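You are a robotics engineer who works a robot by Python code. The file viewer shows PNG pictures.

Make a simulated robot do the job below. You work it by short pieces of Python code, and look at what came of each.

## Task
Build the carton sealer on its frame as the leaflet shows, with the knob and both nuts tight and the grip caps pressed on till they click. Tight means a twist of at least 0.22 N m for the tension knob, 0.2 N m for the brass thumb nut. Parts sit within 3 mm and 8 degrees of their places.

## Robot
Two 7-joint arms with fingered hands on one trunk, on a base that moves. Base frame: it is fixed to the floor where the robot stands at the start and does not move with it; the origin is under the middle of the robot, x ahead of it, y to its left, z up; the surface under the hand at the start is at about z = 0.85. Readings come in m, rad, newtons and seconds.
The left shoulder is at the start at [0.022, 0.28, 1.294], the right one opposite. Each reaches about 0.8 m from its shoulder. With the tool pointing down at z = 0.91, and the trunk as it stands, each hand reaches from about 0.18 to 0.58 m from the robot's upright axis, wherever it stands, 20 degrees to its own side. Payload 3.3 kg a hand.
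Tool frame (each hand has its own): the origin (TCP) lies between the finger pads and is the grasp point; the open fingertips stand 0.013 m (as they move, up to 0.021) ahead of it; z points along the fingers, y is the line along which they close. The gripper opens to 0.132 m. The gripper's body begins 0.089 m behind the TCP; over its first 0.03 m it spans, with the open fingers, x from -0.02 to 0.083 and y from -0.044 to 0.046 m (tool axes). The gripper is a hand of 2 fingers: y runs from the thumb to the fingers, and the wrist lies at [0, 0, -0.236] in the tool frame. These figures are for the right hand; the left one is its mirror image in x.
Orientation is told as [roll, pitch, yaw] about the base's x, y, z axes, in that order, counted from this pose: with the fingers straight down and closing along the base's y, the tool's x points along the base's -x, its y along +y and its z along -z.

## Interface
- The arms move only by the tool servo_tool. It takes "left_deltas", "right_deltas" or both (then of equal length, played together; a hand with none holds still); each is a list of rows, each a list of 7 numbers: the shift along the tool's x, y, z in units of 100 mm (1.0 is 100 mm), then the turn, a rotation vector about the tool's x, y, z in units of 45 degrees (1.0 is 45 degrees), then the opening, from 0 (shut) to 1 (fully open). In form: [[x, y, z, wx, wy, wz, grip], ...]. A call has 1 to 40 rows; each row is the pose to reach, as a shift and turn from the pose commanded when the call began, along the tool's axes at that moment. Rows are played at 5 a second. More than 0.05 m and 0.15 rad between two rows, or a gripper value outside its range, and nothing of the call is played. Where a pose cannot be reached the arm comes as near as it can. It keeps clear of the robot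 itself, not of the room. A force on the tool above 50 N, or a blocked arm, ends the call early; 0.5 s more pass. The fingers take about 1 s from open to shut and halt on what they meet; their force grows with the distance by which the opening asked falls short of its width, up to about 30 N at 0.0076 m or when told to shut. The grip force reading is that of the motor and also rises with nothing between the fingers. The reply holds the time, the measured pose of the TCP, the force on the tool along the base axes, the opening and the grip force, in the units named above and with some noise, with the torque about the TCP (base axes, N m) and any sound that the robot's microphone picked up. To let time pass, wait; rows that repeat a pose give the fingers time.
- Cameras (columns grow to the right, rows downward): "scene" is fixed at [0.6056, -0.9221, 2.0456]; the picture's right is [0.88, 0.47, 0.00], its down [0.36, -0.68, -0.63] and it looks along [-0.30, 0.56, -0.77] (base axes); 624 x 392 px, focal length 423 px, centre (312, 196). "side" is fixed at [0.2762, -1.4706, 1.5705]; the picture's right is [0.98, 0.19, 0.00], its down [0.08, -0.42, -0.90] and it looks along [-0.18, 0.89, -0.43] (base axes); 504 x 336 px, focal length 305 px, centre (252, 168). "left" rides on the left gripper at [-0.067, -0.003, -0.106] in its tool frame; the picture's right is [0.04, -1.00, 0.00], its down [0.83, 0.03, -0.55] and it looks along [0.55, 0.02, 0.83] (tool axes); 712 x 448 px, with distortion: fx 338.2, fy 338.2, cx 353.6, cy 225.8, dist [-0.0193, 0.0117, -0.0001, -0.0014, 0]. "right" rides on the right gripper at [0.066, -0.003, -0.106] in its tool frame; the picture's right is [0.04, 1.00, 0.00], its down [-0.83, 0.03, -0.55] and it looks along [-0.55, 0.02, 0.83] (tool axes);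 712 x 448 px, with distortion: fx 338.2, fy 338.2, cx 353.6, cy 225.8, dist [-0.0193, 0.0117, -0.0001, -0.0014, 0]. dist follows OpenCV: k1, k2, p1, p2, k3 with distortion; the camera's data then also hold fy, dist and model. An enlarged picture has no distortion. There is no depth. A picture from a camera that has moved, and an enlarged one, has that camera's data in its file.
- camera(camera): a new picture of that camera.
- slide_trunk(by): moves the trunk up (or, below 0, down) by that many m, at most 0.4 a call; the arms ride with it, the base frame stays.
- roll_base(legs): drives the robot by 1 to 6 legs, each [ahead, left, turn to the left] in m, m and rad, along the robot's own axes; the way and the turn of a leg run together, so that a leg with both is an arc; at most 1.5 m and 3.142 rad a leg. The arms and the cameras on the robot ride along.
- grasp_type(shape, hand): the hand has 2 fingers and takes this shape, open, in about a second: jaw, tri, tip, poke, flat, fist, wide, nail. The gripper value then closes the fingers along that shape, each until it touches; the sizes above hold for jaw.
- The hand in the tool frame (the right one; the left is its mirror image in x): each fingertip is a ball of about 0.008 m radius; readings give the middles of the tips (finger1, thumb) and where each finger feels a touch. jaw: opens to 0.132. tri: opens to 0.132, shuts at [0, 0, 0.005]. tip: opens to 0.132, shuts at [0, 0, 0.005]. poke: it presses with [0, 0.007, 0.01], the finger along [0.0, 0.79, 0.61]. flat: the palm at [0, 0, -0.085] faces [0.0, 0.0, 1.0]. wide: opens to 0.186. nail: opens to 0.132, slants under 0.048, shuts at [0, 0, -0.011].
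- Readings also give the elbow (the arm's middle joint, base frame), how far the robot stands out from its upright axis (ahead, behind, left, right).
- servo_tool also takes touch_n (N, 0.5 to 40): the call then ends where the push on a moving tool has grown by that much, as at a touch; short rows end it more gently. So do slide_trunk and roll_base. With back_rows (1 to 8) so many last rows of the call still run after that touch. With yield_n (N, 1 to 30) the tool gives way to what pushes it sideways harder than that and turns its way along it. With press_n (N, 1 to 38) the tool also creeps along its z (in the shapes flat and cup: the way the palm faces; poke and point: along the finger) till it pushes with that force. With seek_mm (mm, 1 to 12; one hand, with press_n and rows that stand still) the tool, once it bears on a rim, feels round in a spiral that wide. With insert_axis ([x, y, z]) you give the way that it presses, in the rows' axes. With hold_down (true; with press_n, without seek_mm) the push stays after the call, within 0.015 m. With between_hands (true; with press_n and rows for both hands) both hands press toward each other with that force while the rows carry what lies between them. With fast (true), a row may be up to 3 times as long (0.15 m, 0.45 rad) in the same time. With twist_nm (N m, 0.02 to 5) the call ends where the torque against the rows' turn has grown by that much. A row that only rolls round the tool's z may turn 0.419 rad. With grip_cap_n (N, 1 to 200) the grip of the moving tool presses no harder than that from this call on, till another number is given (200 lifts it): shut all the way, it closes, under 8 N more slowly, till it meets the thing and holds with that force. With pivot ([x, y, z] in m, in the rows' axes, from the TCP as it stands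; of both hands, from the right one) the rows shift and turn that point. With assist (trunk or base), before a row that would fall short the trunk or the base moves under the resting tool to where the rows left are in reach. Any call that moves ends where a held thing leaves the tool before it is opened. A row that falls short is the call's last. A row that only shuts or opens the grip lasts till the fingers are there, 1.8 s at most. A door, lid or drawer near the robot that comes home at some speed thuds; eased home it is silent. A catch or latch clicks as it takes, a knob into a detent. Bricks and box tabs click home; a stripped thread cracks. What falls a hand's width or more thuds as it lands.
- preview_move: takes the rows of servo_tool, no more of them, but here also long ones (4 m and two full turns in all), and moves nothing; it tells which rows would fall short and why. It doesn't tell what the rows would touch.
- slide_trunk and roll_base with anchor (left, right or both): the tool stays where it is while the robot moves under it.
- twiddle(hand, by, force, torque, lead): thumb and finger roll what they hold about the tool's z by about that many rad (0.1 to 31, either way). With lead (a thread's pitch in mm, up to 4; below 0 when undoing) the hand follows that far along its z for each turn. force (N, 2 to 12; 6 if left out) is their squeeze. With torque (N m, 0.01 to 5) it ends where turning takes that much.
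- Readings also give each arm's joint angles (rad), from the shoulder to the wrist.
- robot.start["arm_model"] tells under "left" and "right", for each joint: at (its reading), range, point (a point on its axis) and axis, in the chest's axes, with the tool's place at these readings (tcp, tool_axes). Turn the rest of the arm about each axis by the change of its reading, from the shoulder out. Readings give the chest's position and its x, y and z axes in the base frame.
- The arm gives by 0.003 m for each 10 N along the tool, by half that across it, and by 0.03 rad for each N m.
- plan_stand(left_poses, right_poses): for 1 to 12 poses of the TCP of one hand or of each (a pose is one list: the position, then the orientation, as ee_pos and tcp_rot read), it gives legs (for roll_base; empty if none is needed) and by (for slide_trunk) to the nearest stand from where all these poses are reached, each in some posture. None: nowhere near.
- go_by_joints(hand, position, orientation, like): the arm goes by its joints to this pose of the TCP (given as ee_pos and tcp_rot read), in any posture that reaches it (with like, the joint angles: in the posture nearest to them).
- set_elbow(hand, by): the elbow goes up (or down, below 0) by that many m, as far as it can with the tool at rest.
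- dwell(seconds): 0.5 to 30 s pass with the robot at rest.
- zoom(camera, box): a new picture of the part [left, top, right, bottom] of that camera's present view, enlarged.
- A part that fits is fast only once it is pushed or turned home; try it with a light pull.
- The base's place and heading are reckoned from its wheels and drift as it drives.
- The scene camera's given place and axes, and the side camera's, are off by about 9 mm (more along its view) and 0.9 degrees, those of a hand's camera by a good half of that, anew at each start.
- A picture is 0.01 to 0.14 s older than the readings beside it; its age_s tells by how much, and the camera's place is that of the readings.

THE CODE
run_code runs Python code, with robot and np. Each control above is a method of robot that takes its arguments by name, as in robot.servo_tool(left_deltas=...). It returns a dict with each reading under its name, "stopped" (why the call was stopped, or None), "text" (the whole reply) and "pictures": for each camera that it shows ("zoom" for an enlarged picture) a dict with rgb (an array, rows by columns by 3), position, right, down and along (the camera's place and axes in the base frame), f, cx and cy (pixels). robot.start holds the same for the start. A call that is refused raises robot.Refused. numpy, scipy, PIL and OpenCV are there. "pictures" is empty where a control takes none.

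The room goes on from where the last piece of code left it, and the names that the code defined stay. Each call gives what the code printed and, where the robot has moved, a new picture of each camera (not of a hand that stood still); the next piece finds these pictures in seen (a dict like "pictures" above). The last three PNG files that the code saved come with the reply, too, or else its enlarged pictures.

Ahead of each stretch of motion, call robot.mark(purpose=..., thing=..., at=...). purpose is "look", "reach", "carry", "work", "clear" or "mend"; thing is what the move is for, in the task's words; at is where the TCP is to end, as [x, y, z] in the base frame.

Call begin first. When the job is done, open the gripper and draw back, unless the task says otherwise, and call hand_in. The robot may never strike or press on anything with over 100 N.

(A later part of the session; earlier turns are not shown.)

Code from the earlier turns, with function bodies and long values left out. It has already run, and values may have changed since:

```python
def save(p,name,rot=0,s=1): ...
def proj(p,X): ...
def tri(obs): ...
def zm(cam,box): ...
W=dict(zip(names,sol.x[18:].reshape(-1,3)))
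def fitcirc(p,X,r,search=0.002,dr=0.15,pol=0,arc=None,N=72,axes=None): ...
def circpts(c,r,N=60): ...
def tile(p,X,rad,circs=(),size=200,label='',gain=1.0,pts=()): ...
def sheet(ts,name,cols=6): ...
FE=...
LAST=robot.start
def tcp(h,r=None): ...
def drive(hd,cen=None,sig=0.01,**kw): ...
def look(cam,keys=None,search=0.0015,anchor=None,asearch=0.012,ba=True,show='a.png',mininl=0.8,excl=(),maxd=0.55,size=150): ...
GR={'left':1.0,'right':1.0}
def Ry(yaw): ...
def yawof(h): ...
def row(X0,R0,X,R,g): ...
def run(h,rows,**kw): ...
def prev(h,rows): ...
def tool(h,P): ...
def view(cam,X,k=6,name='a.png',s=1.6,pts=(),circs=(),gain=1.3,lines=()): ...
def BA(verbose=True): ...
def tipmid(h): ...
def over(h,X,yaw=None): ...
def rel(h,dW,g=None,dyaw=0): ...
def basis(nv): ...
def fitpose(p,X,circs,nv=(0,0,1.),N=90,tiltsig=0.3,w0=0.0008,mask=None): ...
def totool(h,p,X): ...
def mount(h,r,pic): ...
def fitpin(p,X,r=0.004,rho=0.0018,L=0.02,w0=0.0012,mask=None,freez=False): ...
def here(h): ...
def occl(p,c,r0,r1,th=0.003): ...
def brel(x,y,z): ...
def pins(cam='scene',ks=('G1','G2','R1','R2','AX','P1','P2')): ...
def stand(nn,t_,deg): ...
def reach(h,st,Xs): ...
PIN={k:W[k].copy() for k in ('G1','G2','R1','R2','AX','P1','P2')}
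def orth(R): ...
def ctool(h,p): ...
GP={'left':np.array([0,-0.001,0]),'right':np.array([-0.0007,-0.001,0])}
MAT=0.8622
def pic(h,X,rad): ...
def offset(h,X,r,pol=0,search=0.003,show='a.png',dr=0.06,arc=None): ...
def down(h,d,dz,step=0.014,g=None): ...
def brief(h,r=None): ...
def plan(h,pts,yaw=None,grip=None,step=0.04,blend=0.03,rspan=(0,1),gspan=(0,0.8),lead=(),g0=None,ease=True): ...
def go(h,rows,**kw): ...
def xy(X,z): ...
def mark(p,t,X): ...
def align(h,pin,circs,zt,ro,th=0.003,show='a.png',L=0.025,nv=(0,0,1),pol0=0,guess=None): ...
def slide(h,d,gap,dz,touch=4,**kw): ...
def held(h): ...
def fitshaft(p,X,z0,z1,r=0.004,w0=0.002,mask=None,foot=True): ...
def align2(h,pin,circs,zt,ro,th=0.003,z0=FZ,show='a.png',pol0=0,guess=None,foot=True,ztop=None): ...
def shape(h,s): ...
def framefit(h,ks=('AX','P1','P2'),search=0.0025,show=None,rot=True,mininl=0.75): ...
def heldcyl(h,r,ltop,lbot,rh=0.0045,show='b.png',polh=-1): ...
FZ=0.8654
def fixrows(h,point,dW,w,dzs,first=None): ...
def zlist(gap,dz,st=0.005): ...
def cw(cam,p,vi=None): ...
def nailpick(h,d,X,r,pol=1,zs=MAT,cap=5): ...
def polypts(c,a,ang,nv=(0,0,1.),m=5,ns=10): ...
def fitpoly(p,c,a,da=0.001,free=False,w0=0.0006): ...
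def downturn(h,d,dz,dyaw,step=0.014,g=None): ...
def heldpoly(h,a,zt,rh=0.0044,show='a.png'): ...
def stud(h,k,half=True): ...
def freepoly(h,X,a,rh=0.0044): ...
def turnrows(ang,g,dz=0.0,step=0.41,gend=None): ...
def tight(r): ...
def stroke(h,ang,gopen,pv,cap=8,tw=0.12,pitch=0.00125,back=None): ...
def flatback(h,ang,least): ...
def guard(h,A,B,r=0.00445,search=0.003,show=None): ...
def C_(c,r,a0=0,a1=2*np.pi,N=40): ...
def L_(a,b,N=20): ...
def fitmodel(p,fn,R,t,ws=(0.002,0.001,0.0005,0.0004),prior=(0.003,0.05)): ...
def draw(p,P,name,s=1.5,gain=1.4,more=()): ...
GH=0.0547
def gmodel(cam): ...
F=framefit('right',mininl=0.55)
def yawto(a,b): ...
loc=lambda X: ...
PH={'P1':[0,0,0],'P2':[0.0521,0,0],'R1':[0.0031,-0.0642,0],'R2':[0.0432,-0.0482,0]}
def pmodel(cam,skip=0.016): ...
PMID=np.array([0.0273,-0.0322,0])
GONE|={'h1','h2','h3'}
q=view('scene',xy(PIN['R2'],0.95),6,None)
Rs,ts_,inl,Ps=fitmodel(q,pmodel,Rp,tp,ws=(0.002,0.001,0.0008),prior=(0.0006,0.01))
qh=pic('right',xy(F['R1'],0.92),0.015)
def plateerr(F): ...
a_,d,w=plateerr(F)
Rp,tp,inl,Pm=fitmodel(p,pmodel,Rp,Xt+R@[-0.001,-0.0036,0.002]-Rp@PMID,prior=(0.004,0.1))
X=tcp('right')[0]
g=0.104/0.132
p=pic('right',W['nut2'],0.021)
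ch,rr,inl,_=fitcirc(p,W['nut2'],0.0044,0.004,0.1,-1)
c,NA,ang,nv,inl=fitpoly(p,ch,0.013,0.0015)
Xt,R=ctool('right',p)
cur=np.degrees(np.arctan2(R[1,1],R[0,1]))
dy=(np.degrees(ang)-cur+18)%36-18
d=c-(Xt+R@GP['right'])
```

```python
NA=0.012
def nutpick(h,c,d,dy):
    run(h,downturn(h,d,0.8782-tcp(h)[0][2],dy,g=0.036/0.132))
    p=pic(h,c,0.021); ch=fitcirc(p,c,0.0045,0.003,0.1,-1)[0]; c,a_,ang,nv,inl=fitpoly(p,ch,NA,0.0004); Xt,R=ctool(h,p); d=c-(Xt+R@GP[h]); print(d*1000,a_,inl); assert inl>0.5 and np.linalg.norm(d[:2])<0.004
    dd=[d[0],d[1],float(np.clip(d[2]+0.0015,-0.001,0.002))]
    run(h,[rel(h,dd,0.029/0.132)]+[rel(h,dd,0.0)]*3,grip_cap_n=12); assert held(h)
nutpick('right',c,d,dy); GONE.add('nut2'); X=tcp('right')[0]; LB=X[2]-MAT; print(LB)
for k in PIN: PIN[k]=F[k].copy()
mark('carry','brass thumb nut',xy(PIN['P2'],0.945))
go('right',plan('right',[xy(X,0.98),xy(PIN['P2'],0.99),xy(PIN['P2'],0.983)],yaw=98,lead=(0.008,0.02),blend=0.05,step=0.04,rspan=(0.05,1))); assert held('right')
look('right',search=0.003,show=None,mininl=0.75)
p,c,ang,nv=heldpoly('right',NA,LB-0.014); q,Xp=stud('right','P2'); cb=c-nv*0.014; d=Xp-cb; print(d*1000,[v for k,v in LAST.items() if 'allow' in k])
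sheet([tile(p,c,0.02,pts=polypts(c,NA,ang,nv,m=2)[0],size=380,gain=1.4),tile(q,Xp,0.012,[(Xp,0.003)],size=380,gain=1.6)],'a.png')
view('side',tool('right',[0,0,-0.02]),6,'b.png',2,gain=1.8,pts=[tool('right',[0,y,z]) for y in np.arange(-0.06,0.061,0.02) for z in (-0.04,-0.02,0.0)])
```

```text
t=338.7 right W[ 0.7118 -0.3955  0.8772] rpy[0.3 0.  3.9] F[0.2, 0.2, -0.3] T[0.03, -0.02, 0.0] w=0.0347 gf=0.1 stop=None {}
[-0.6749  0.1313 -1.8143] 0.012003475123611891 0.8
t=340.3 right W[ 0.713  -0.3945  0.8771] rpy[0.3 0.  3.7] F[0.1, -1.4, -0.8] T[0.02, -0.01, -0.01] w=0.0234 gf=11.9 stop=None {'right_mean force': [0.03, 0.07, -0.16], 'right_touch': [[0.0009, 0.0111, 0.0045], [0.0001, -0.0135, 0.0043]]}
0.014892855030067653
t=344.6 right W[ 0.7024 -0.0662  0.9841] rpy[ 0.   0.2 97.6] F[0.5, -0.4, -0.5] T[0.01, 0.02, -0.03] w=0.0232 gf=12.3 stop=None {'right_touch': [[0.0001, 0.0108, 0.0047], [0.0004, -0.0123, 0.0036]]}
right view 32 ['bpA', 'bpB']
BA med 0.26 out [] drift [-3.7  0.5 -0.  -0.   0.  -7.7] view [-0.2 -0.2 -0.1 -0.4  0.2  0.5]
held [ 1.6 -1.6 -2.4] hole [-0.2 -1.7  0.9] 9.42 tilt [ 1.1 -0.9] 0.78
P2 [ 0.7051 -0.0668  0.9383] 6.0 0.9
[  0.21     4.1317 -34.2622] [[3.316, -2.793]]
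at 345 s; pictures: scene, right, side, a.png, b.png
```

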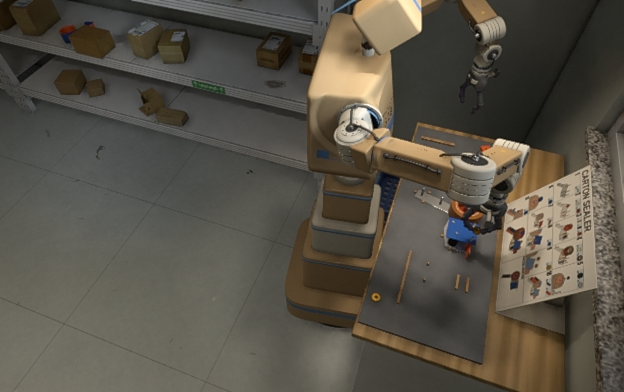

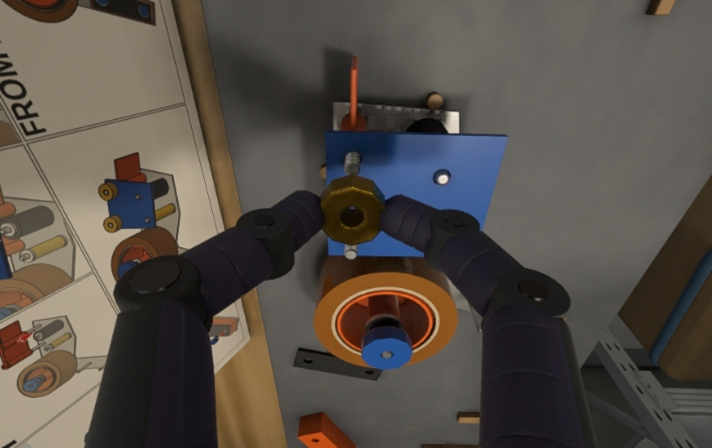

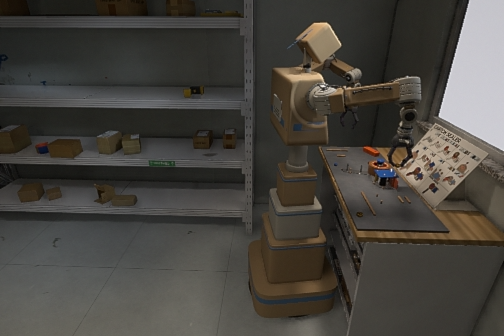

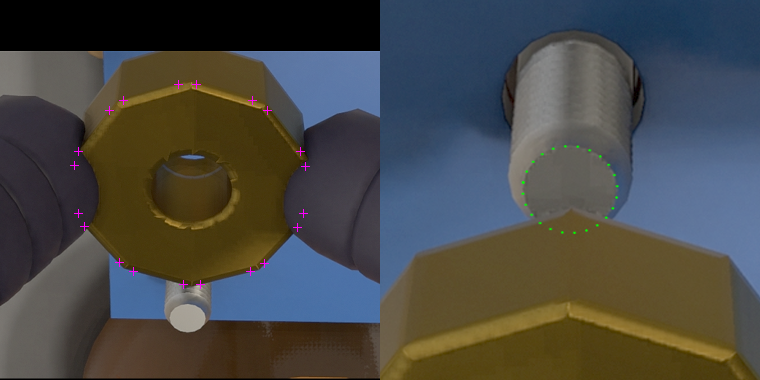

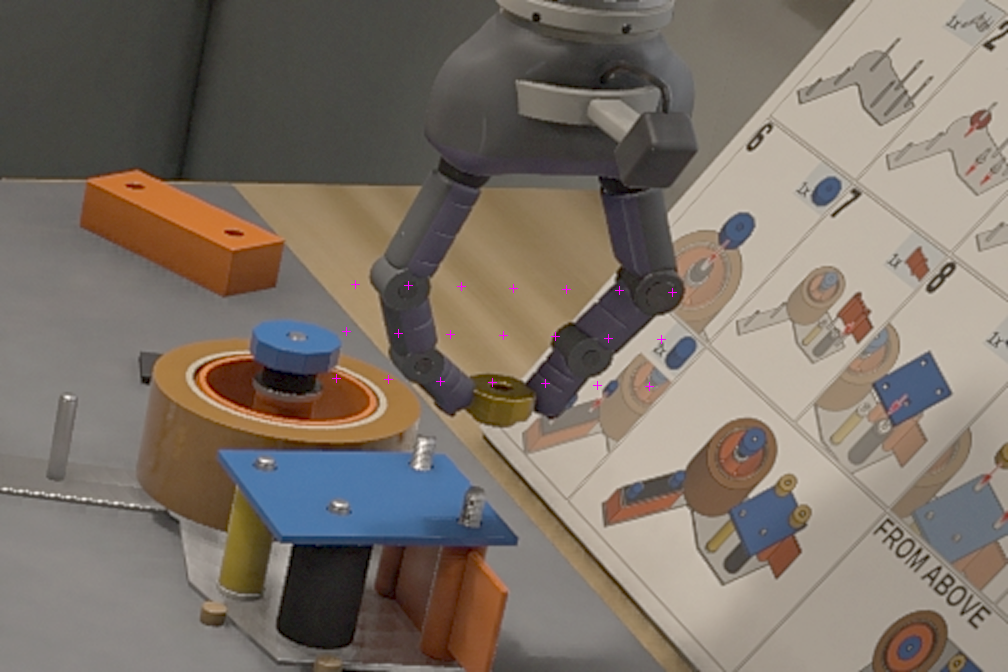

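```python
def heldnut(h,zt):
    p=pic(h,tool(h,[0,0,zt]),0.018); Xt,R=ctool(h,p); ch,rr,i0,_=fitcirc(p,Xt+R@(GP[h]+[0,0,zt]),0.0046,0.003,0.08,-1)
    c,a_,ang,nv,inl=fitpoly(p,ch,0.0122,0.0004); print('held',(R.T@(c-Xt)*1000).round(1),'hole',(R.T@(ch-Xt)*1000).round(1),'apothem',round(a_*1000,2),round(inl,2)); return p,c,ang
p,c,ang=heldnut('right',LB-0.0142)
for cam in ('side','scene'):
    q=view(cam,c,6,None); c2,rr,inl,_=fitcirc(q,c,0.0044,0.002,0.08,-1); print(cam,((c2-c)*1000).round(1),round(rr*2000,1),inl, 'tri',tri([(q,*proj(q,c2)),(p,*proj(p,c))])[0]-c)
cb=c-[0,0,0.0142]; d=Xp-cb; print(d*1000)
```

```text
held [-0.4 -1.5  0.7] hole [-0.  -1.7  0.7] apothem 12.5 0.87
side [-0.1 -0.7  0. ] 6.5 0.75 tri [ 0.0001  0.0001 -0.0003]
scene [-0.3 -0.5  0. ] 8.4 1.0 tri [-0.0001  0.0013 -0.0022]
[  0.3173   2.4117 -30.9498]
at 345 s; pictures: 1073_zoom.png, 1075_zoom.png, 1077_zoom.png
```

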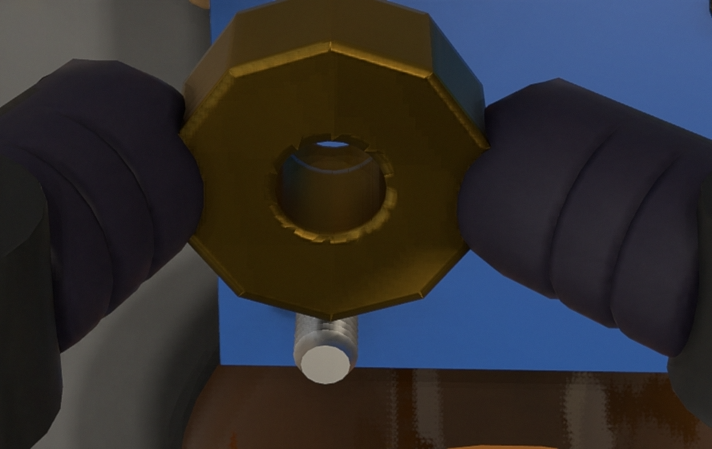

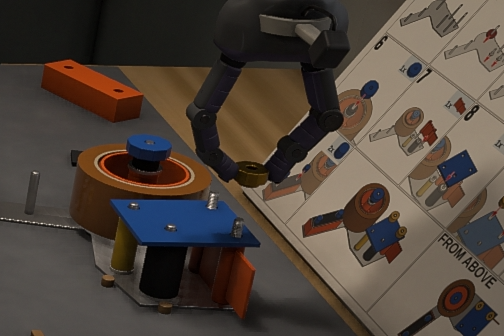

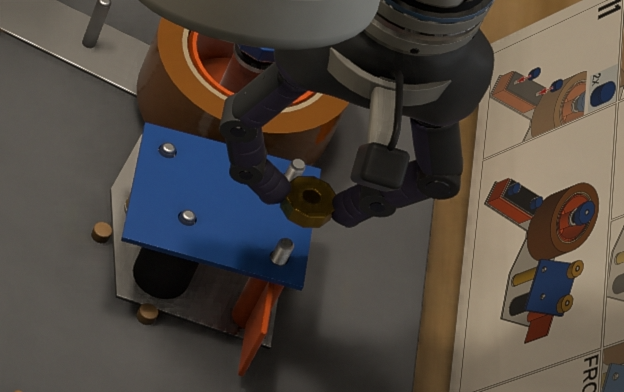

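```python
gap=-d[2]
run('right',fixrows('right',cb,d,np.zeros(3),[-0.006,-0.017,-gap+0.005,-gap+0.003],first=2))
run('right',[rel('right',[0,0,-0.0018*i]) for i in range(1,8)],touch_n=5)
p,c,ang=heldnut('right',LB-0.0142); print(c)
view('side',c,6,'a.png',1.8,gain=1.8)
```

```text
t=345.9 right W[ 0.7018 -0.0647  0.955 ] rpy[ 0.   0.2 97.6] F[0.3, -0.5, 0.2] T[-0.04, 0.0, 0.02] w=0.0232 gf=11.4 stop=None {'right_touch': [[0.0, 0.0111, 0.0042], [0.0001, -0.0131, 0.0041]]}
t=347.7 right W[ 0.7046 -0.0645  0.9435] rpy[ 0.   0.2 97.6] F[0.7, 0.0, -0.2] T[0.0, 0.03, 0.03] w=0.0228 gf=12.3 stop=None {'right_touch': [[0.0001, 0.0108, 0.0045], [-0.0004, -0.013, 0.0038]]}
held [-0.3 -1.6  0.7] hole [ 0.  -1.8  0.7] apothem 12.45 0.83
[ 0.7048 -0.0661  0.9428]
at 350 s; pictures: scene, right, side, a.png
```

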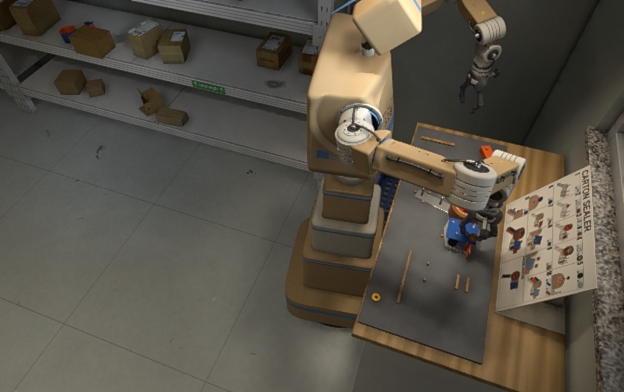

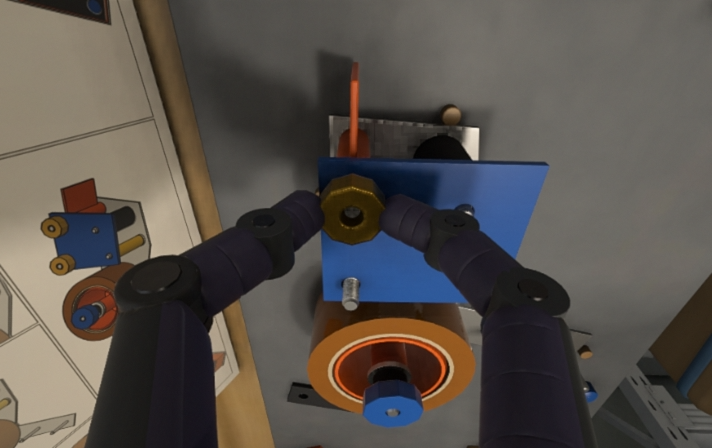

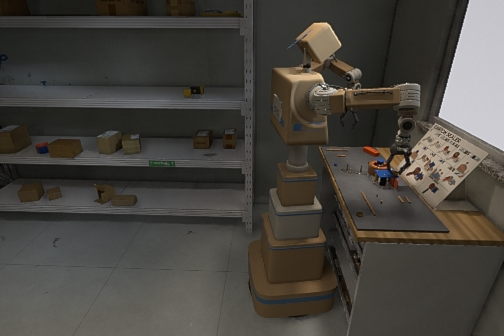

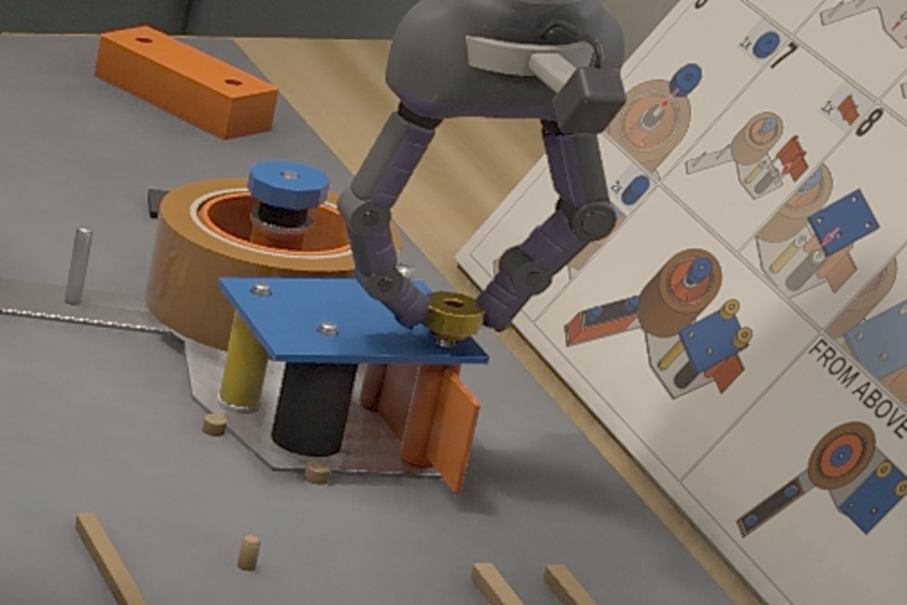

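```python
mark('work','brass thumb nut',xy(PIN['P2'],0.939))
PVR=[-0.0003,-0.0014,0]
run('right',[[0,0,0,0,0,0,0.0]]*3,press_n=3,grip_cap_n=9)
r=run('right',turnrows(3.1,0.0,dz=0.0003),twist_nm=0.12,pivot=PVR)
p,c,ang=heldnut('right',LB-0.0142); print(c,[v for k,v in LAST.items() if 'allow' in k])
view('side',c,6,'a.png',1.8,gain=1.8)
```

```text
t=351.4 right W[ 0.7048 -0.0644  0.943 ] rpy[ 0.   0.2 97.6] F[-0.8, -1.0, 3.6] T[0.0, -0.02, -0.01] w=0.0223 gf=8.9 stop=None {'right_mean force': [0.19, -0.47, 1.96], 'right_touch': [[0.001, 0.0115, 0.0037], [-0.0003, -0.013, 0.0046]]}
t=353.9 right W[ 0.7057 -0.0651  0.9419] rpy[  0.1  -0.1 -80. ] F[-1.2, -2.3, 4.3] T[0.0, -0.05, 0.05] w=0.0223 gf=8.5 stop=None {'right_touch': [[-0.0002, 0.0117, 0.0048], [-0.0006, -0.0134, 0.0041]]}
held [-2.  -1.8  0.7] hole [-1.7 -1.7  0.7] apothem 12.4 0.62
[ 0.7053 -0.0683  0.9415] [[0.349, -5.934]]
at 356 s; pictures: scene, right, side, a.png
```

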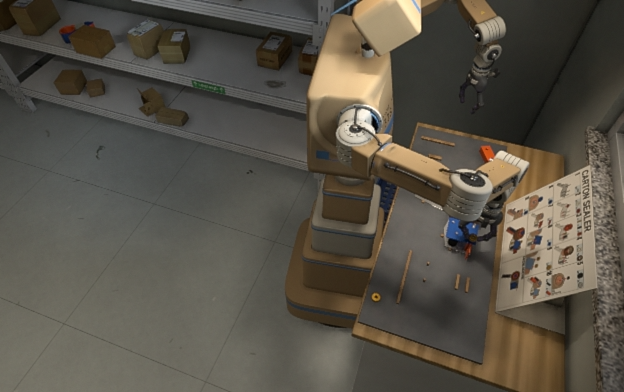

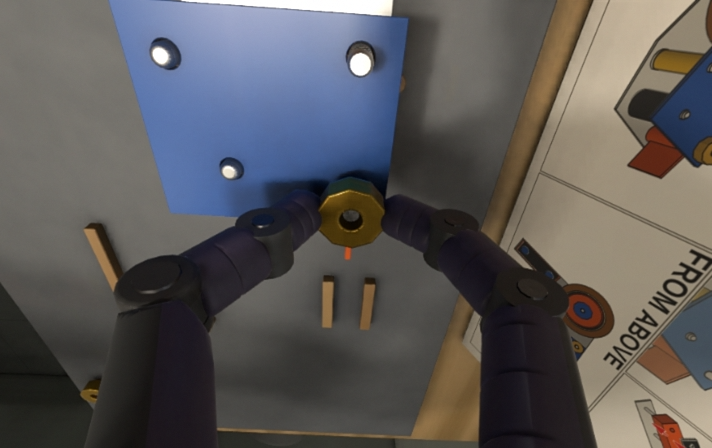

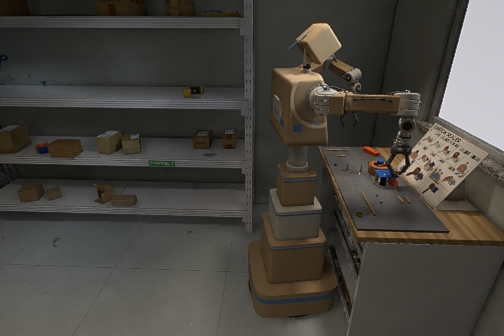

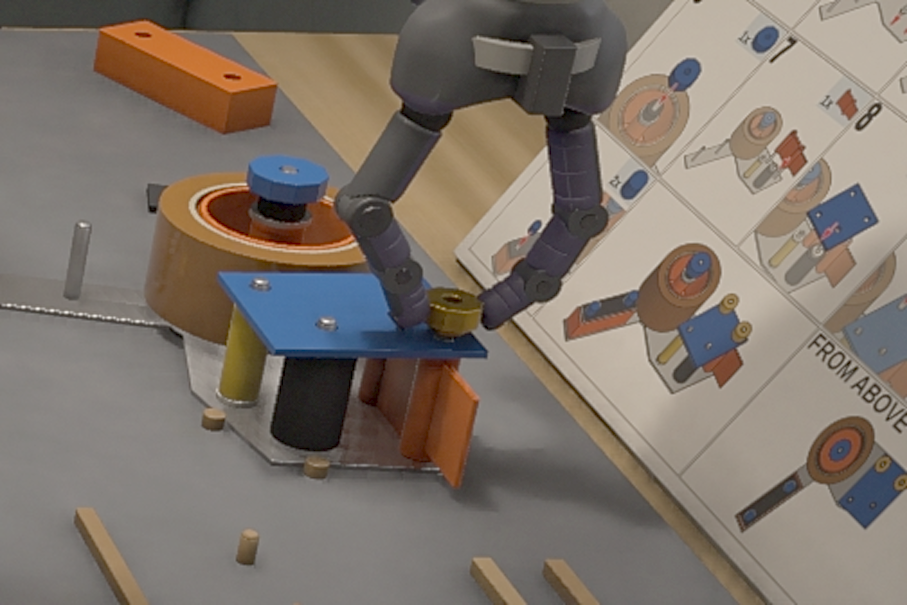

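```python
def nutstate(h):
    Xt=tcp(h)[0]; k=min(('P1','P2'),key=lambda k:np.linalg.norm((PIN[k]-Xt)[:2]))
    p=pic(h,xy(PIN[k],NZ),0.02); Xt,R=ctool(h,p); c0=Xt+R@[-0.001,-0.0015,0]; c0[2]=NZ
    ch=fitcirc(p,c0,0.0046,0.0025,0.08,-1)[0]; c,a_,ang,nv,inl=fitpoly(p,ch,0.0123,0.0004); loc=R.T@(c-Xt)
    print('nut in tool',(loc*1000).round(1),'ang',round(np.degrees(ang),1),'ap',round(a_*1000,2),round(inl,2)); return loc,ang
def nstroke(h,ang,least,sh,cap=9,tw=0.1,step=0.41,fwd=None,gopen=0.033/0.132):
    bk=flatback(h,ang,least); rows=[[*(np.array(sh)*0.5/0.1),0,0,0,gopen]]+turnrows(-bk,gopen)
    for q in rows[1:]: q[:3]=np.array(sh)/0.1
    run(h,[[float(v) for v in q] for q in rows],pivot=PVR,grip_cap_n=30)
    run(h,[[0,0,0,0,0,0,0.0]]*2,grip_cap_n=cap); assert held(h)
    f=bk if fwd is None else fwd
    return run(h,turnrows(f,0.0,dz=0.0009*f/6.283,step=step),twist_nm=tw,pivot=PVR),f
PVR=[-0.00015,-0.0013,0]; NZ=0.9422
loc,ang=nutstate('right'); sh=[-0.001,-0.0003,-0.0016]
for i in range(3):
    r,f=nstroke('right',ang,5.25,sh); NZ-=0.00125*f/6.283; loc,ang=nutstate('right'); sh=[0,0,0]
    if tight(r): break
print(NZ,[v for k,v in LAST.items() if 'allow' in k])
view('side',xy(PIN['P2'],0.935),6,'a.png',1.8,gain=1.8)
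```

```text
nut in tool [-1.5 -1.8 -0. ] ang 14.2 ap 12.33 0.71
t=367.5 right W[ 0.7063 -0.0645  0.9424] rpy[   0.1   -0.2 -111.4] F[-0.7, -0.1, -0.3] T[0.02, -0.02, 0.03] w=0.0341 gf=0.0 stop=None {}
t=368.9 right W[ 0.7064 -0.0647  0.942 ] rpy[   0.1   -0.2 -111.7] F[1.1, -0.8, 0.7] T[-0.01, -0.01, -0.03] w=0.0214 gf=8.7 stop=None {'right_mean force': [0.07, -0.01, -0.05], 'right_touch': [[0.0009, 0.0114, 0.0053], [-0.0011, -0.014, 0.0032]]}
t=372.5 right W[ 0.7059 -0.0657  0.9416] rpy[ -0.3  -0.2 -79.6] F[0.1, -2.4, 0.3] T[0.0, -0.01, 0.05] w=0.0213 gf=8.9 stop=None {'right_touch': [[0.0003, 0.0105, 0.0048], [-0.0013, -0.0137, 0.0036]]}
nut in tool [-2.2 -2.6  0.7] ang 18.8 ap 12.28 0.62
t=379.5 right W[ 0.7055 -0.0643  0.941 ] rpy[  -0.2   -0.1 -107.2] F[0.0, -1.0, 0.5] T[-0.02, 0.01, 0.04] w=0.0328 gf=0.1 stop=None {}
t=380.7 right W[ 0.705  -0.0639  0.9408] rpy[  -0.2   -0.1 -107.4] F[-1.1, 0.6, 0.6] T[0.01, 0.0, 0.03] w=0.022 gf=8.7 stop=None {'right_mean force': [-0.33, 0.2, 0.14], 'right_touch': [[-0.0014, 0.0116, 0.0048], [-0.0014, -0.0148, 0.0051]]}
t=384.6 right W[ 0.7063 -0.0647  0.9401] rpy[ -0.3  -0.1 -79.9] F[-1.3, -2.7, 0.0] T[0.02, 0.01, 0.02] w=0.0216 gf=9.1 stop=None {'right_touch': [[-0.0004, 0.0104, 0.004], [-0.0002, -0.0134, 0.0043]]}
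nut in tool [-1.2 -2.   0.2] ang 29.3 ap 12.28 0.72
t=391.6 right W[ 0.7057 -0.0654  0.9406] rpy[   0.3   -0.2 -133.1] F[0.4, -0.2, 0.4] T[0.04, 0.0, 0.0] w=0.0322 gf=0.2 stop=None {}
t=392.9 right W[ 0.7054 -0.0655  0.9401] rpy[   0.3   -0.1 -133.1] F[0.0, 2.2, -0.5] T[0.03, -0.01, 0.06] w=0.0199 gf=9.5 stop=None {'right_mean force': [0.03, 0.19, 0.09], 'right_touch': [[-0.0009, 0.0109, 0.0052], [0.002, -0.0127, 0.0036]]}
t=396.5 right W[ 0.7057 -0.0647  0.9408] rpy[ -0.2  -0.  -79.7] F[-2.4, 2.1, 0.6] T[0.02, -0.01, 0.0] w=0.0184 gf=9.2 stop=None {'right_touch': [[-0.0014, 0.0105, 0.0047], [0.0009, -0.0123, 0.005]]}
nut in tool [-1.2 -1.8  0.9] ang 11.2 ap 12.25 0.74
0.938841784290458 [[0.349, -5.934]]
at 399 s; pictures: scene, right, side, a.png
```

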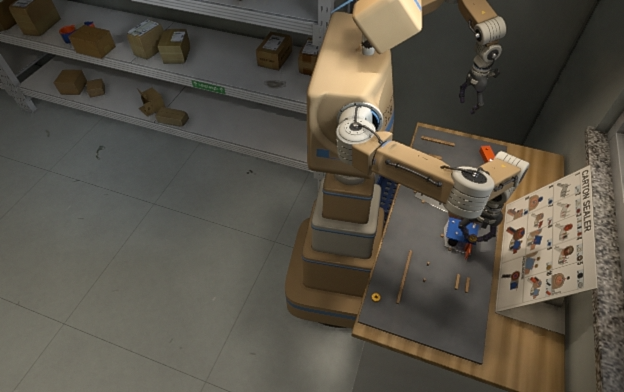

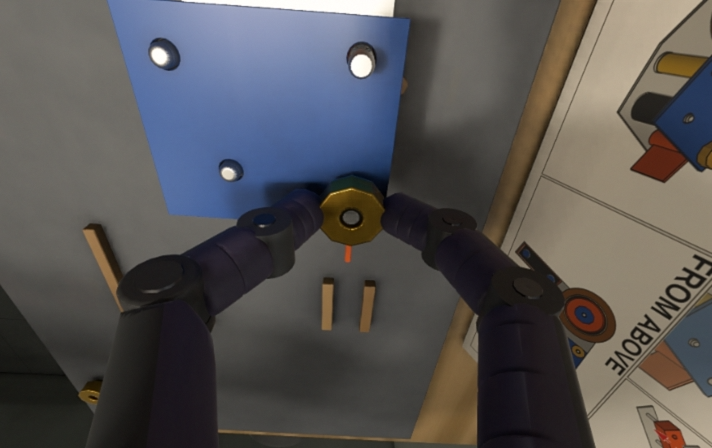

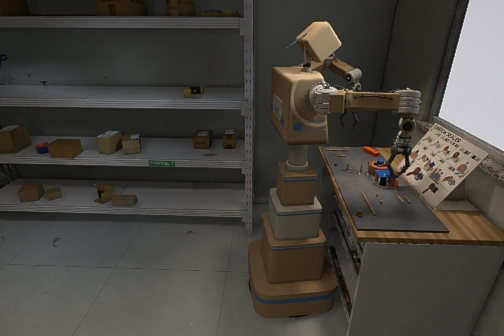

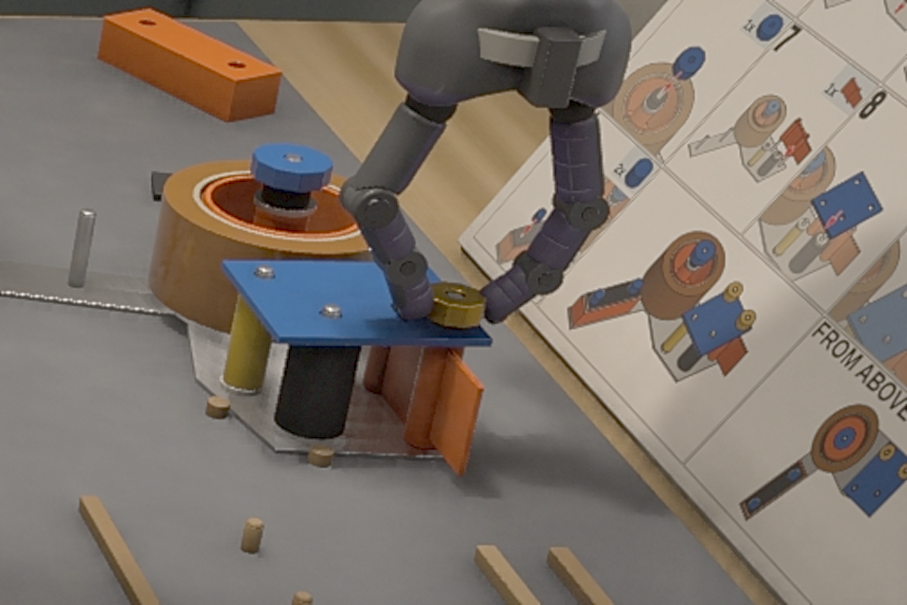

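```python
import inspect
print(tcp('right'), np.degrees(ang), NZ, PVR, GR)
print(W)
```

```text
(array([ 0.7057, -0.0647,  0.9408]), array([[-0.1782,  0.984 , -0.003 ],
       [ 0.984 ,  0.1782, -0.0005],
       [-0.    , -0.003 , -1.    ]])) 11.17486716417996 0.938841784290458 [-0.00015, -0.0013, 0] {'left': 0.3787878787878788, 'right': 0.0}
{'blk': array([0.5836, 0.3145, 0.9105]), 'gripA': array([0.6477, 0.3908, 0.8879]), 'gripB': array([0.6871, 0.3327, 0.8879]), 'knob': array([0.6732, 0.2642, 0.8762]), 'w4': array([0.493 , 0.1747, 0.8653]), 'bpA': array([0.6416, 0.2042, 0.8671]), 'bpB': array([0.7113, 0.1967, 0.8671]), 'cap1': array([0.4437, 0.1328, 0.88  ]), 'cap2': array([0.6622, 0.1439, 0.8808]), 'G1': array([0.5024, 0.0796, 0.9051]), 'G2': array([0.5721, 0.0715, 0.9051]), 'AX': array([0.6587, 0.0617, 0.9462]), 'R1': array([ 0.6334, -0.0283,  0.9264]), 'R2': array([ 0.6551, -0.0656,  0.9264]), 'P1': array([ 0.6965, -0.0159,  0.9383]), 'P2': array([ 0.704 , -0.0675,  0.9383]), 'c1': array([0.4832, 0.0999, 0.8683]), 'c2': array([0.4789, 0.0626, 0.8687]), 'c3': array([ 0.6351, -0.0875,  0.8695]), 'c4': array([ 0.7161, -0.0806,  0.8703]), 'pg1': array([0.4767, 0.0828, 0.8689]), 'pg2': array([0.5221, 0.1025, 0.8689]), 'pg3': array([0.5164, 0.0532, 0.8689]), 'pg4': array([0.7052, 0.0842, 0.8689]), 'pg5': array([ 0.6194, -0.0526,  0.8689]), 'pg6': array([ 0.657 , -0.0914,  0.8689]), 'pg7': array([ 0.7186, -0.0309,  0.869 ]), 'gdA': array([0.7331, 0.1053, 0.917 ]), 'gdB': array([0.7393, 0.0535, 0.917 ]), 'sw': array([ 0.6384, -0.1765,  0.8652]), 'w3': array([ 0.7306, -0.13  ,  0.8653]), 'w2': array([ 0.7214, -0.2949,  0.8653]), 'w1': array([ 0.525 , -0.425 ,  0.8653]), 'nut1': array([ 0.514 , -0.3614,  0.8764]), 'nut2': array([ 0.712 , -0.3981,  0.8764]), 'brass': array([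 0.6215, -0.2378,  0.9104]), 'hub': array([ 0.6317, -0.3135,  0.9145]), 'h1': array([ 0.6904, -0.1768,  0.8743]), 'h2': array([ 0.7535, -0.1644,  0.8743]), 'h3': array([ 0.761 , -0.216 ,  0.8743]), 'h4': array([ 0.7081, -0.2141,  0.8798]), 'spring': array([0.4811, 0.4227, 0.8704]), 'disc': array([0.4942, 0.3765, 0.8731]), 'tape': array([0.4894, 0.2733, 0.9105])}
at 399 s; pictures: none, as the robot has not moved
```

```python
mark('work','brass thumb nut',tcp('right')[0])
r,f=nstroke('right',ang,3.0,[0,0,0],cap=22,tw=0.12,step=0.14)
print(f, LAST["right joints allow a turn about the tool's z of"])
loc,ang=nutstate('right')
```

```text
t=402.9 right W[ 0.7032 -0.0672  0.9402] rpy[  0.1   0.  101.5] F[1.1, -0.1, -1.1] T[-0.01, 0.0, 0.0] w=0.0319 gf=0.1 stop=None {}
t=404.2 right W[ 0.7037 -0.065   0.9397] rpy[  0.1   0.2 101.4] F[1.7, 0.8, -0.5] T[0.01, 0.0, 0.02] w=0.0189 gf=21.8 stop=None {'right_mean force': [0.63, 0.17, 0.19], 'right_touch': [[-0.0001, 0.011, 0.0052], [0.0001, -0.0129, 0.0041]]}
t=409.6 right W[ 0.7052 -0.0657  0.9372] rpy[ -0.1  -0.1 -79.9] F[-2.7, 2.0, 0.1] T[-0.01, -0.03, -0.01] w=0.0192 gf=21.9 stop=None {'right_touch': [[0.0006, 0.0117, 0.0051], [-0.0004, -0.0131, 0.0039]]}
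3.1577379512566313 [0.349, -5.934]
nut in tool [-0.7 -1.7 -0.7] ang 9.3 ap 12.14 0.8
at 410 s; pictures: scene, side, 1121_zoom.png
```

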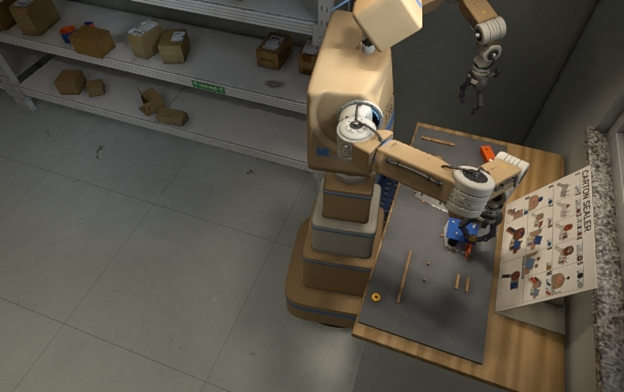

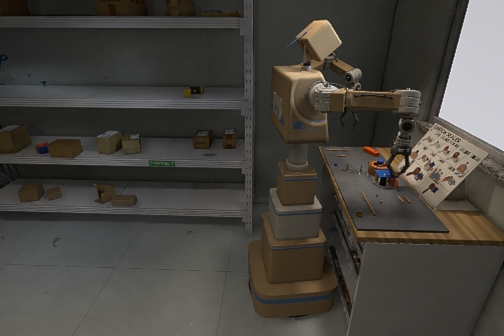

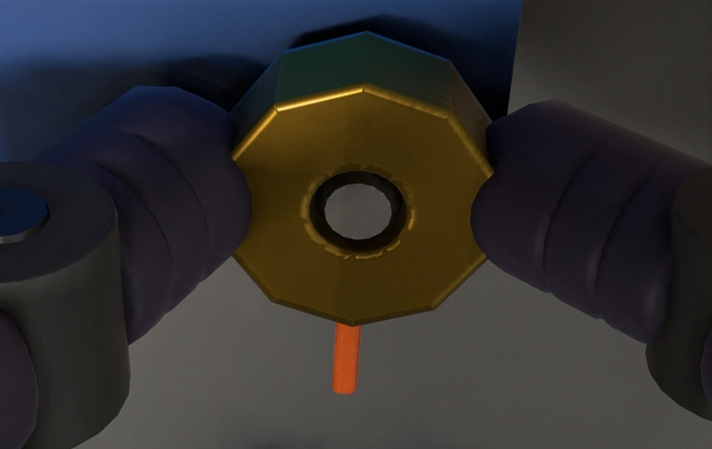

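```python
print(NA, LAST['text'])
h='right'
p=pic(h,xy(PIN['P2'],NZ),0.02); Xt,R=ctool(h,p); print(Xt)
for z in (0.9398,0.9388,0.9378,0.9368,0.9358):
    c0=Xt+R@[-0.001,-0.0015,0]; c0[2]=z
    ch=fitcirc(p,c0,0.0046,0.0025,0.08,-1)[0]; c,a_,an,nv,inl=fitpoly(p,ch,0.0123,0.0004); print(z,c,round(a_*1000,2),inl)
q,Xp=stud(h,'P2',half=False)
view('side',xy(PIN['P2'],0.93),6,'s.png')
view('scene',xy(PIN['P2'],0.93),6,'c.png')
save(robot.camera(camera='right')['pictures']['right']['rgb'],'r.png')
```

```text
0.012 t: 409.6
left_ee_pos: [0.5241, 0.4619, 0.9996]
left_tcp_rot: [-0.002, 0.003, 0.865]
left_contact_force: [0.2, -1.3, -0.2]
left_torque: [0.01, -0.02, 0.03]
left_grip_width: 0.0518
left_grip_force: 0.1
left_shape: tip
left_fingertips: [[0.0002, 0.0332, 0.0041], [0.0001, -0.0337, 0.0039]]
left_joint angles: [1.97, 0.616, -2.189, 1.78, -1.129, 0.232, -1.473]
left_elbow: [0.3494, 0.5464, 1.3854]
right_ee_pos: [0.7098, -0.0625, 0.9372]
right_tcp_rot: [-0.002, -0.002, -1.387]
right_contact_force: [-2.7, 2.0, 0.1]
right_torque: [-0.01, -0.03, -0.01]
right_grip_width: 0.0192
right_grip_force: 21.9
right_shape: jaw
right_fingertips: [[0.0003, 0.0156, 0.0048], [0.0004, -0.0178, 0.0047]]
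right_touch: [[0.0006, 0.0117, 0.0051], [-0.0004, -0.0131, 0.0039]]
right_joint angles: [1.646, 0.534, -1.927, 1.583, -1.25, 0.052, 2.749]
right_elbow: [0.6334, -0.2409, 1.3094]
right joints allow a turn about the tool's z of: [0.349, -5.934]
trunk travel left (down, up): [-0.58, 0.181]
robot x, y, heading: [0.2335, 0.0591, 0.31]
stands out: [0.485, 0.306, 0.504, 0.477]
chest position: [0.2422, 0.0604, 1.3002]
chest axes: [[0.9505, 0.3104, -0.0106], [-0.3105, 0.9506, -0.0004], [0.01, 0.0037, 0.9999]]
[ 0.7065 -0.0653  0.9383]
0.9398 [ 0.7045 -0.066   0.9398] 11.86 0.7777777777777778
0.9388 [ 0.7047 -0.0667  0.9388] 12.0 0.7
0.9378 [ 0.7048 -0.0671  0.9378] 12.25 0.7444444444444445
0.9368 [ 0.7049 -0.0678  0.9368] 12.37 0.7666666666666667
0.9358 [ 0.7049 -0.0687  0.9358] 12.32 0.8222222222222222
P2 [ 0.7046 -0.0667  0.9383] 6.0 1.01
at 421 s; pictures: s.png, c.png, r.png
```

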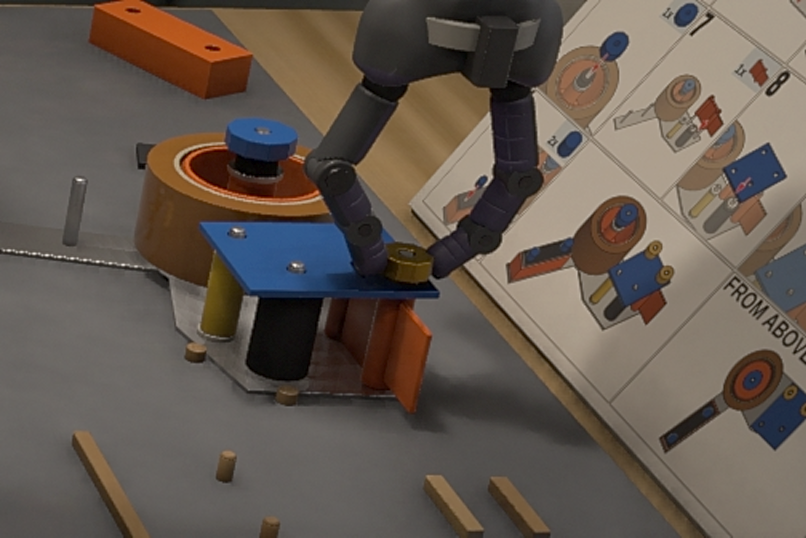

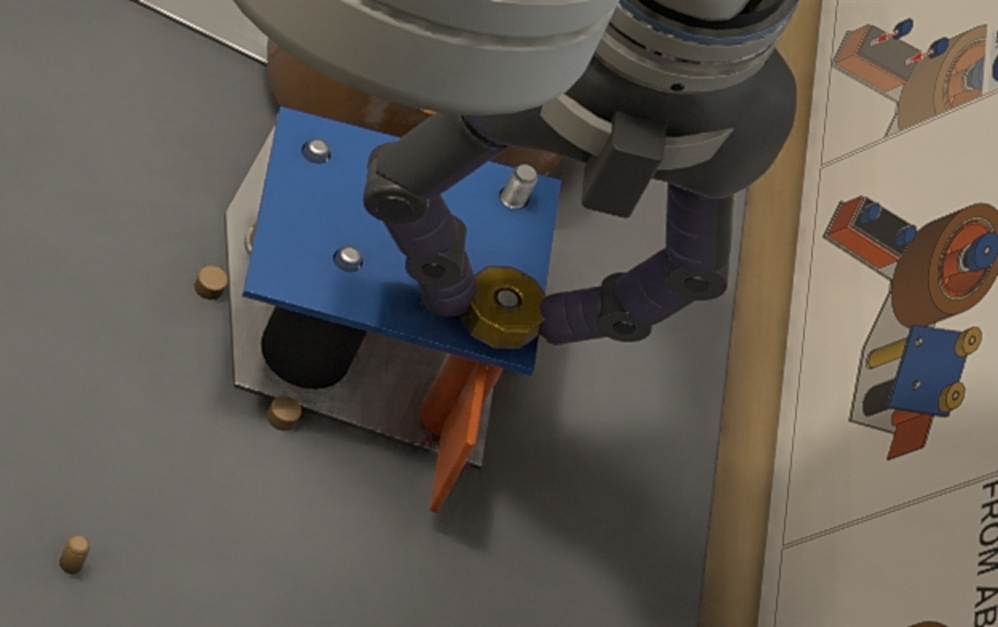

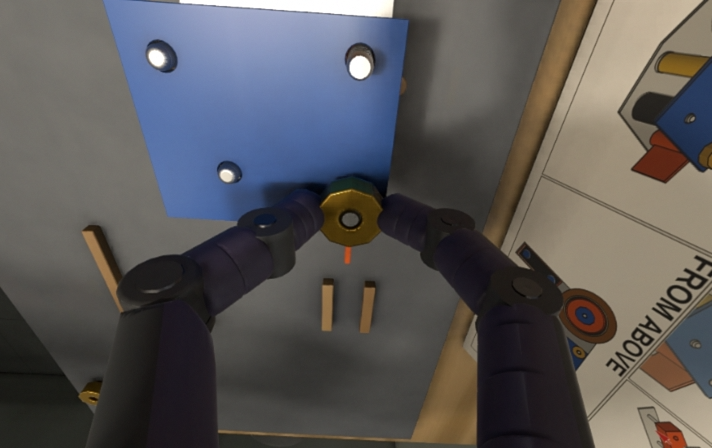

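```python
r,f=nstroke('right',ang,3.0,[0,0,-0.002],cap=22,tw=0.12,step=0.14)
print(f, LAST["right joints allow a turn about the tool's z of"], LAST['chest position'])
loc,ang=nutstate('right')
```

```text
t=426.9 right W[ 0.7028 -0.0659  0.9426] rpy[ 0.3  0.  99.8] F[-0.4, -0.6, 0.6] T[0.0, 0.0, -0.01] w=0.033 gf=0.0 stop=None {}
t=428.2 right W[ 0.7035 -0.0652  0.9413] rpy[ 0.2  0.1 99.4] F[2.3, 1.1, -0.5] T[-0.01, 0.01, 0.04] w=0.0191 gf=22.0 stop=None {'right_mean force': [0.55, 0.09, 0.29], 'right_touch': [[-0.0003, 0.0107, 0.0059], [0.0, -0.0129, 0.004]]}
t=433.5 right W[ 0.705  -0.0648  0.9397] rpy[ -0.3  -0.1 -79.3] F[-1.9, -0.5, 0.1] T[-0.01, -0.04, 0.08] w=0.0192 gf=21.7 stop=None {'right_touch': [[0.0004, 0.0104, 0.0047], [-0.0001, -0.0129, 0.0037]]}
3.1274934530844836 [0.349, -5.934] [0.2409, 0.0586, 1.3005]
nut in tool [-0.3 -1.4  1.4] ang 11.2 ap 12.11 0.79
at 433 s; pictures: scene, side, 1137_zoom.png
```

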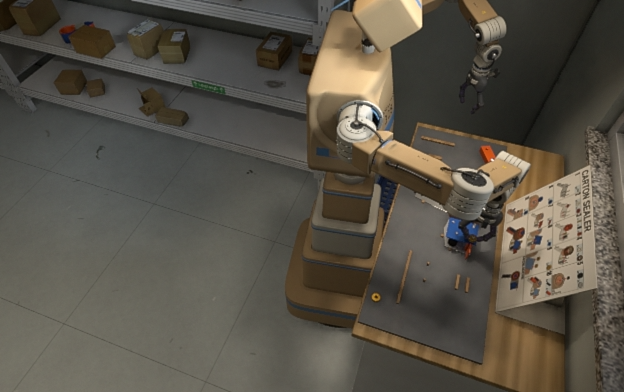

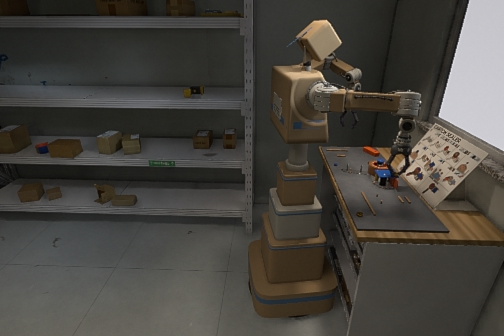

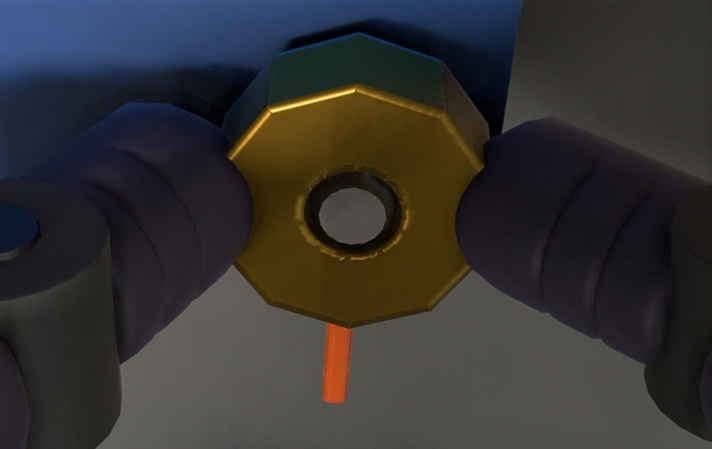

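```python
r,f=nstroke('right',ang,1.2,[0,0,0],cap=30,tw=0.26,step=0.06,fwd=1.5)
print(r['text'])
loc,ang=nutstate('right')
```

```text
t=435.8 right W[ 0.7045 -0.0641  0.9407] rpy[-0.3  0.  -7. ] F[0.7, -0.7, -0.2] T[0.01, 0.01, 0.01] w=0.033 gf=0.0 stop=None {}
t=436.9 right W[ 0.7044 -0.0655  0.9404] rpy[-0.2  0.  -7.2] F[-1.7, -1.5, -0.3] T[0.02, 0.0, -0.01] w=0.0217 gf=29.9 stop=None {'right_mean force': [-0.44, -0.61, 0.08], 'right_touch': [[-0.0018, 0.0131, 0.0047], [-0.0014, -0.0126, 0.0047]]}
t=444.5 right W[ 0.7051 -0.0653  0.9393] rpy[ -0.3   0.1 -74.5] F[-2.0, -1.2, 0.1] T[-0.01, -0.01, 0.21] w=0.0216 gf=30.2 stop=stopped in row 21 (right hand): the torque grew by the amount asked; the commanded pose is now the measured on {'right_touch': [[0.0, 0.0113, 0.0046], [-0.0003, -0.0126, 0.004]]}
t: 444.5
left_ee_pos: [0.5242, 0.4617, 0.9998]
left_tcp_rot: [-0.002, 0.001, 0.865]
left_contact_force: [-0.4, 0.1, -0.5]
left_torque: [0.02, 0.02, -0.02]
left_grip_width: 0.0518
left_grip_force: 0.0
left_shape: tip
left_fingertips: [[0.0002, 0.0332, 0.0041], [0.0001, -0.0337, 0.0039]]
left_joint angles: [1.963, 0.618, -2.182, 1.778, -1.134, 0.227, -1.477]
left_elbow: [0.3509, 0.5481, 1.382]
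right_ee_pos: [0.7097, -0.0621, 0.9393]
right_tcp_rot: [-0.005, 0.001, -1.293]
right_contact_force: [-2.0, -1.2, 0.1]
right_torque: [-0.01, -0.01, 0.21]
right_grip_width: 0.0216
right_grip_force: 30.2
right_shape: jaw
right_fingertips: [[0.0, 0.0158, 0.0041], [0.0009, -0.0174, 0.0044]]
right_touch: [[0.0, 0.0113, 0.0046], [-0.0003, -0.0126, 0.004]]
right_joint angles: [1.621, 0.543, -1.881, 1.576, -1.283, 0.037, 2.641]
right_elbow: [0.633, -0.2433, 1.3039]
right joints allow a turn about the tool's z of: [0.349, -5.76]
trunk travel left (down, up): [-0.583, 0.178]
robot x, y, heading: [0.2335, 0.0591, 0.31]
stands out: [0.485, 0.306, 0.504, 0.479]
chest position: [0.2404, 0.0592, 1.3011]
chest axes: [[0.9505, 0.3104, -0.0103], [-0.3104, 0.9506, -0.0002], [0.0098, 0.0034, 0.9999]]
stopped in row 21 (right hand): the torque grew by the amount asked; the commanded pose is now the measured one
nut in tool [ 0.1 -1.2  1. ] ang 5.8 ap 11.87 0.71
at 445 s; pictures: scene, right, side, 1144_zoom.png
```

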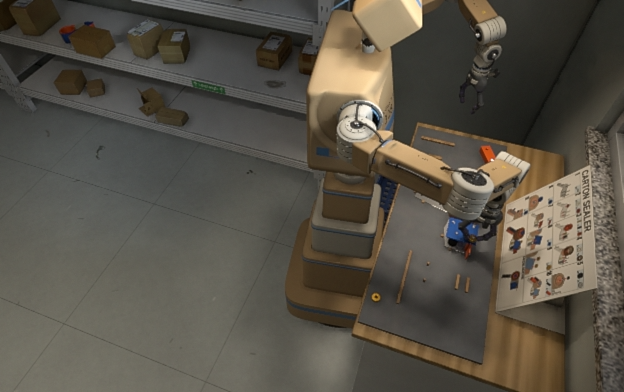

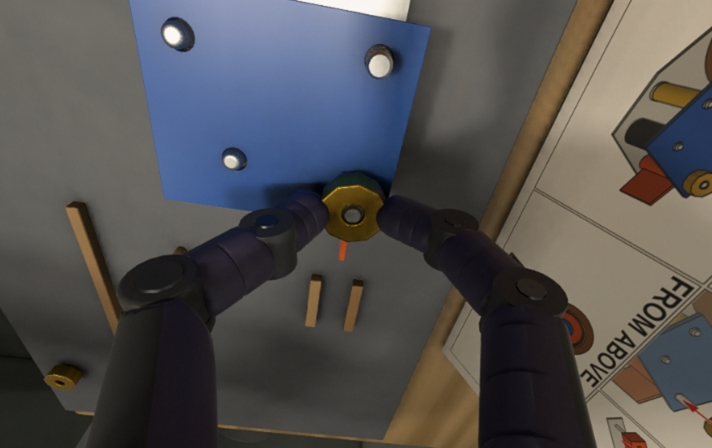

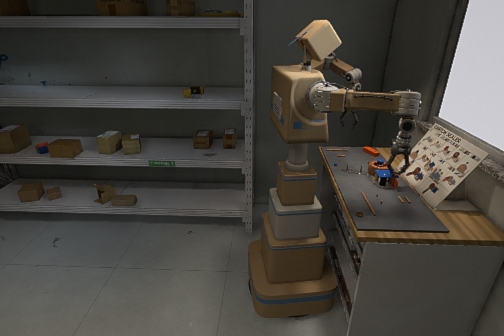

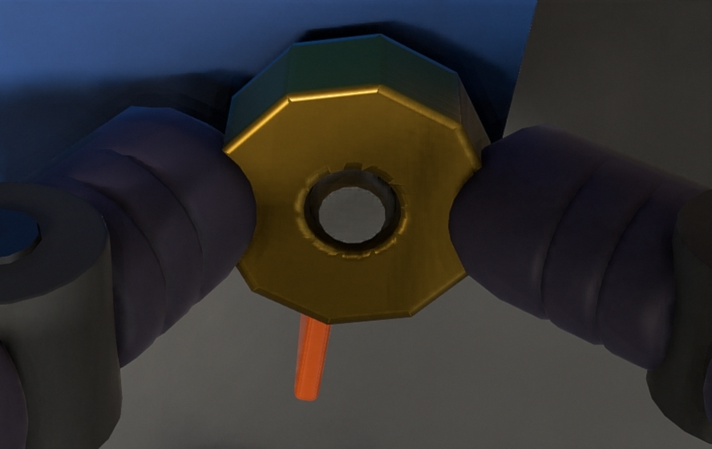

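```python
r=run('right',turnrows(0.3,0.0,step=0.05),twist_nm=0.09,pivot=PVR,grip_cap_n=30)
print(r.get('sound'),[k for k in r if 'sound' in k or 'hear' in k])
loc,ang=nutstate('right')
```

```text
t=446.1 right W[ 0.7052 -0.0655  0.9393] rpy[  0.1   0.1 -82.4] F[-1.7, -1.1, 0.6] T[0.01, 0.05, 0.32] w=0.0216 gf=30.2 stop=stopped in row 4 (right hand): the torque grew by the amount asked; the commanded pose is now the measured one {'right_touch': [[-0.0016, 0.0111, 0.004], [0.0, -0.0132, 0.0046]]}
None []
nut in tool [ 1.2 -1.3 -0.2] ang 0.9 ap 11.9 0.7
at 446 s; pictures: scene, right, side, 1148_zoom.png
```

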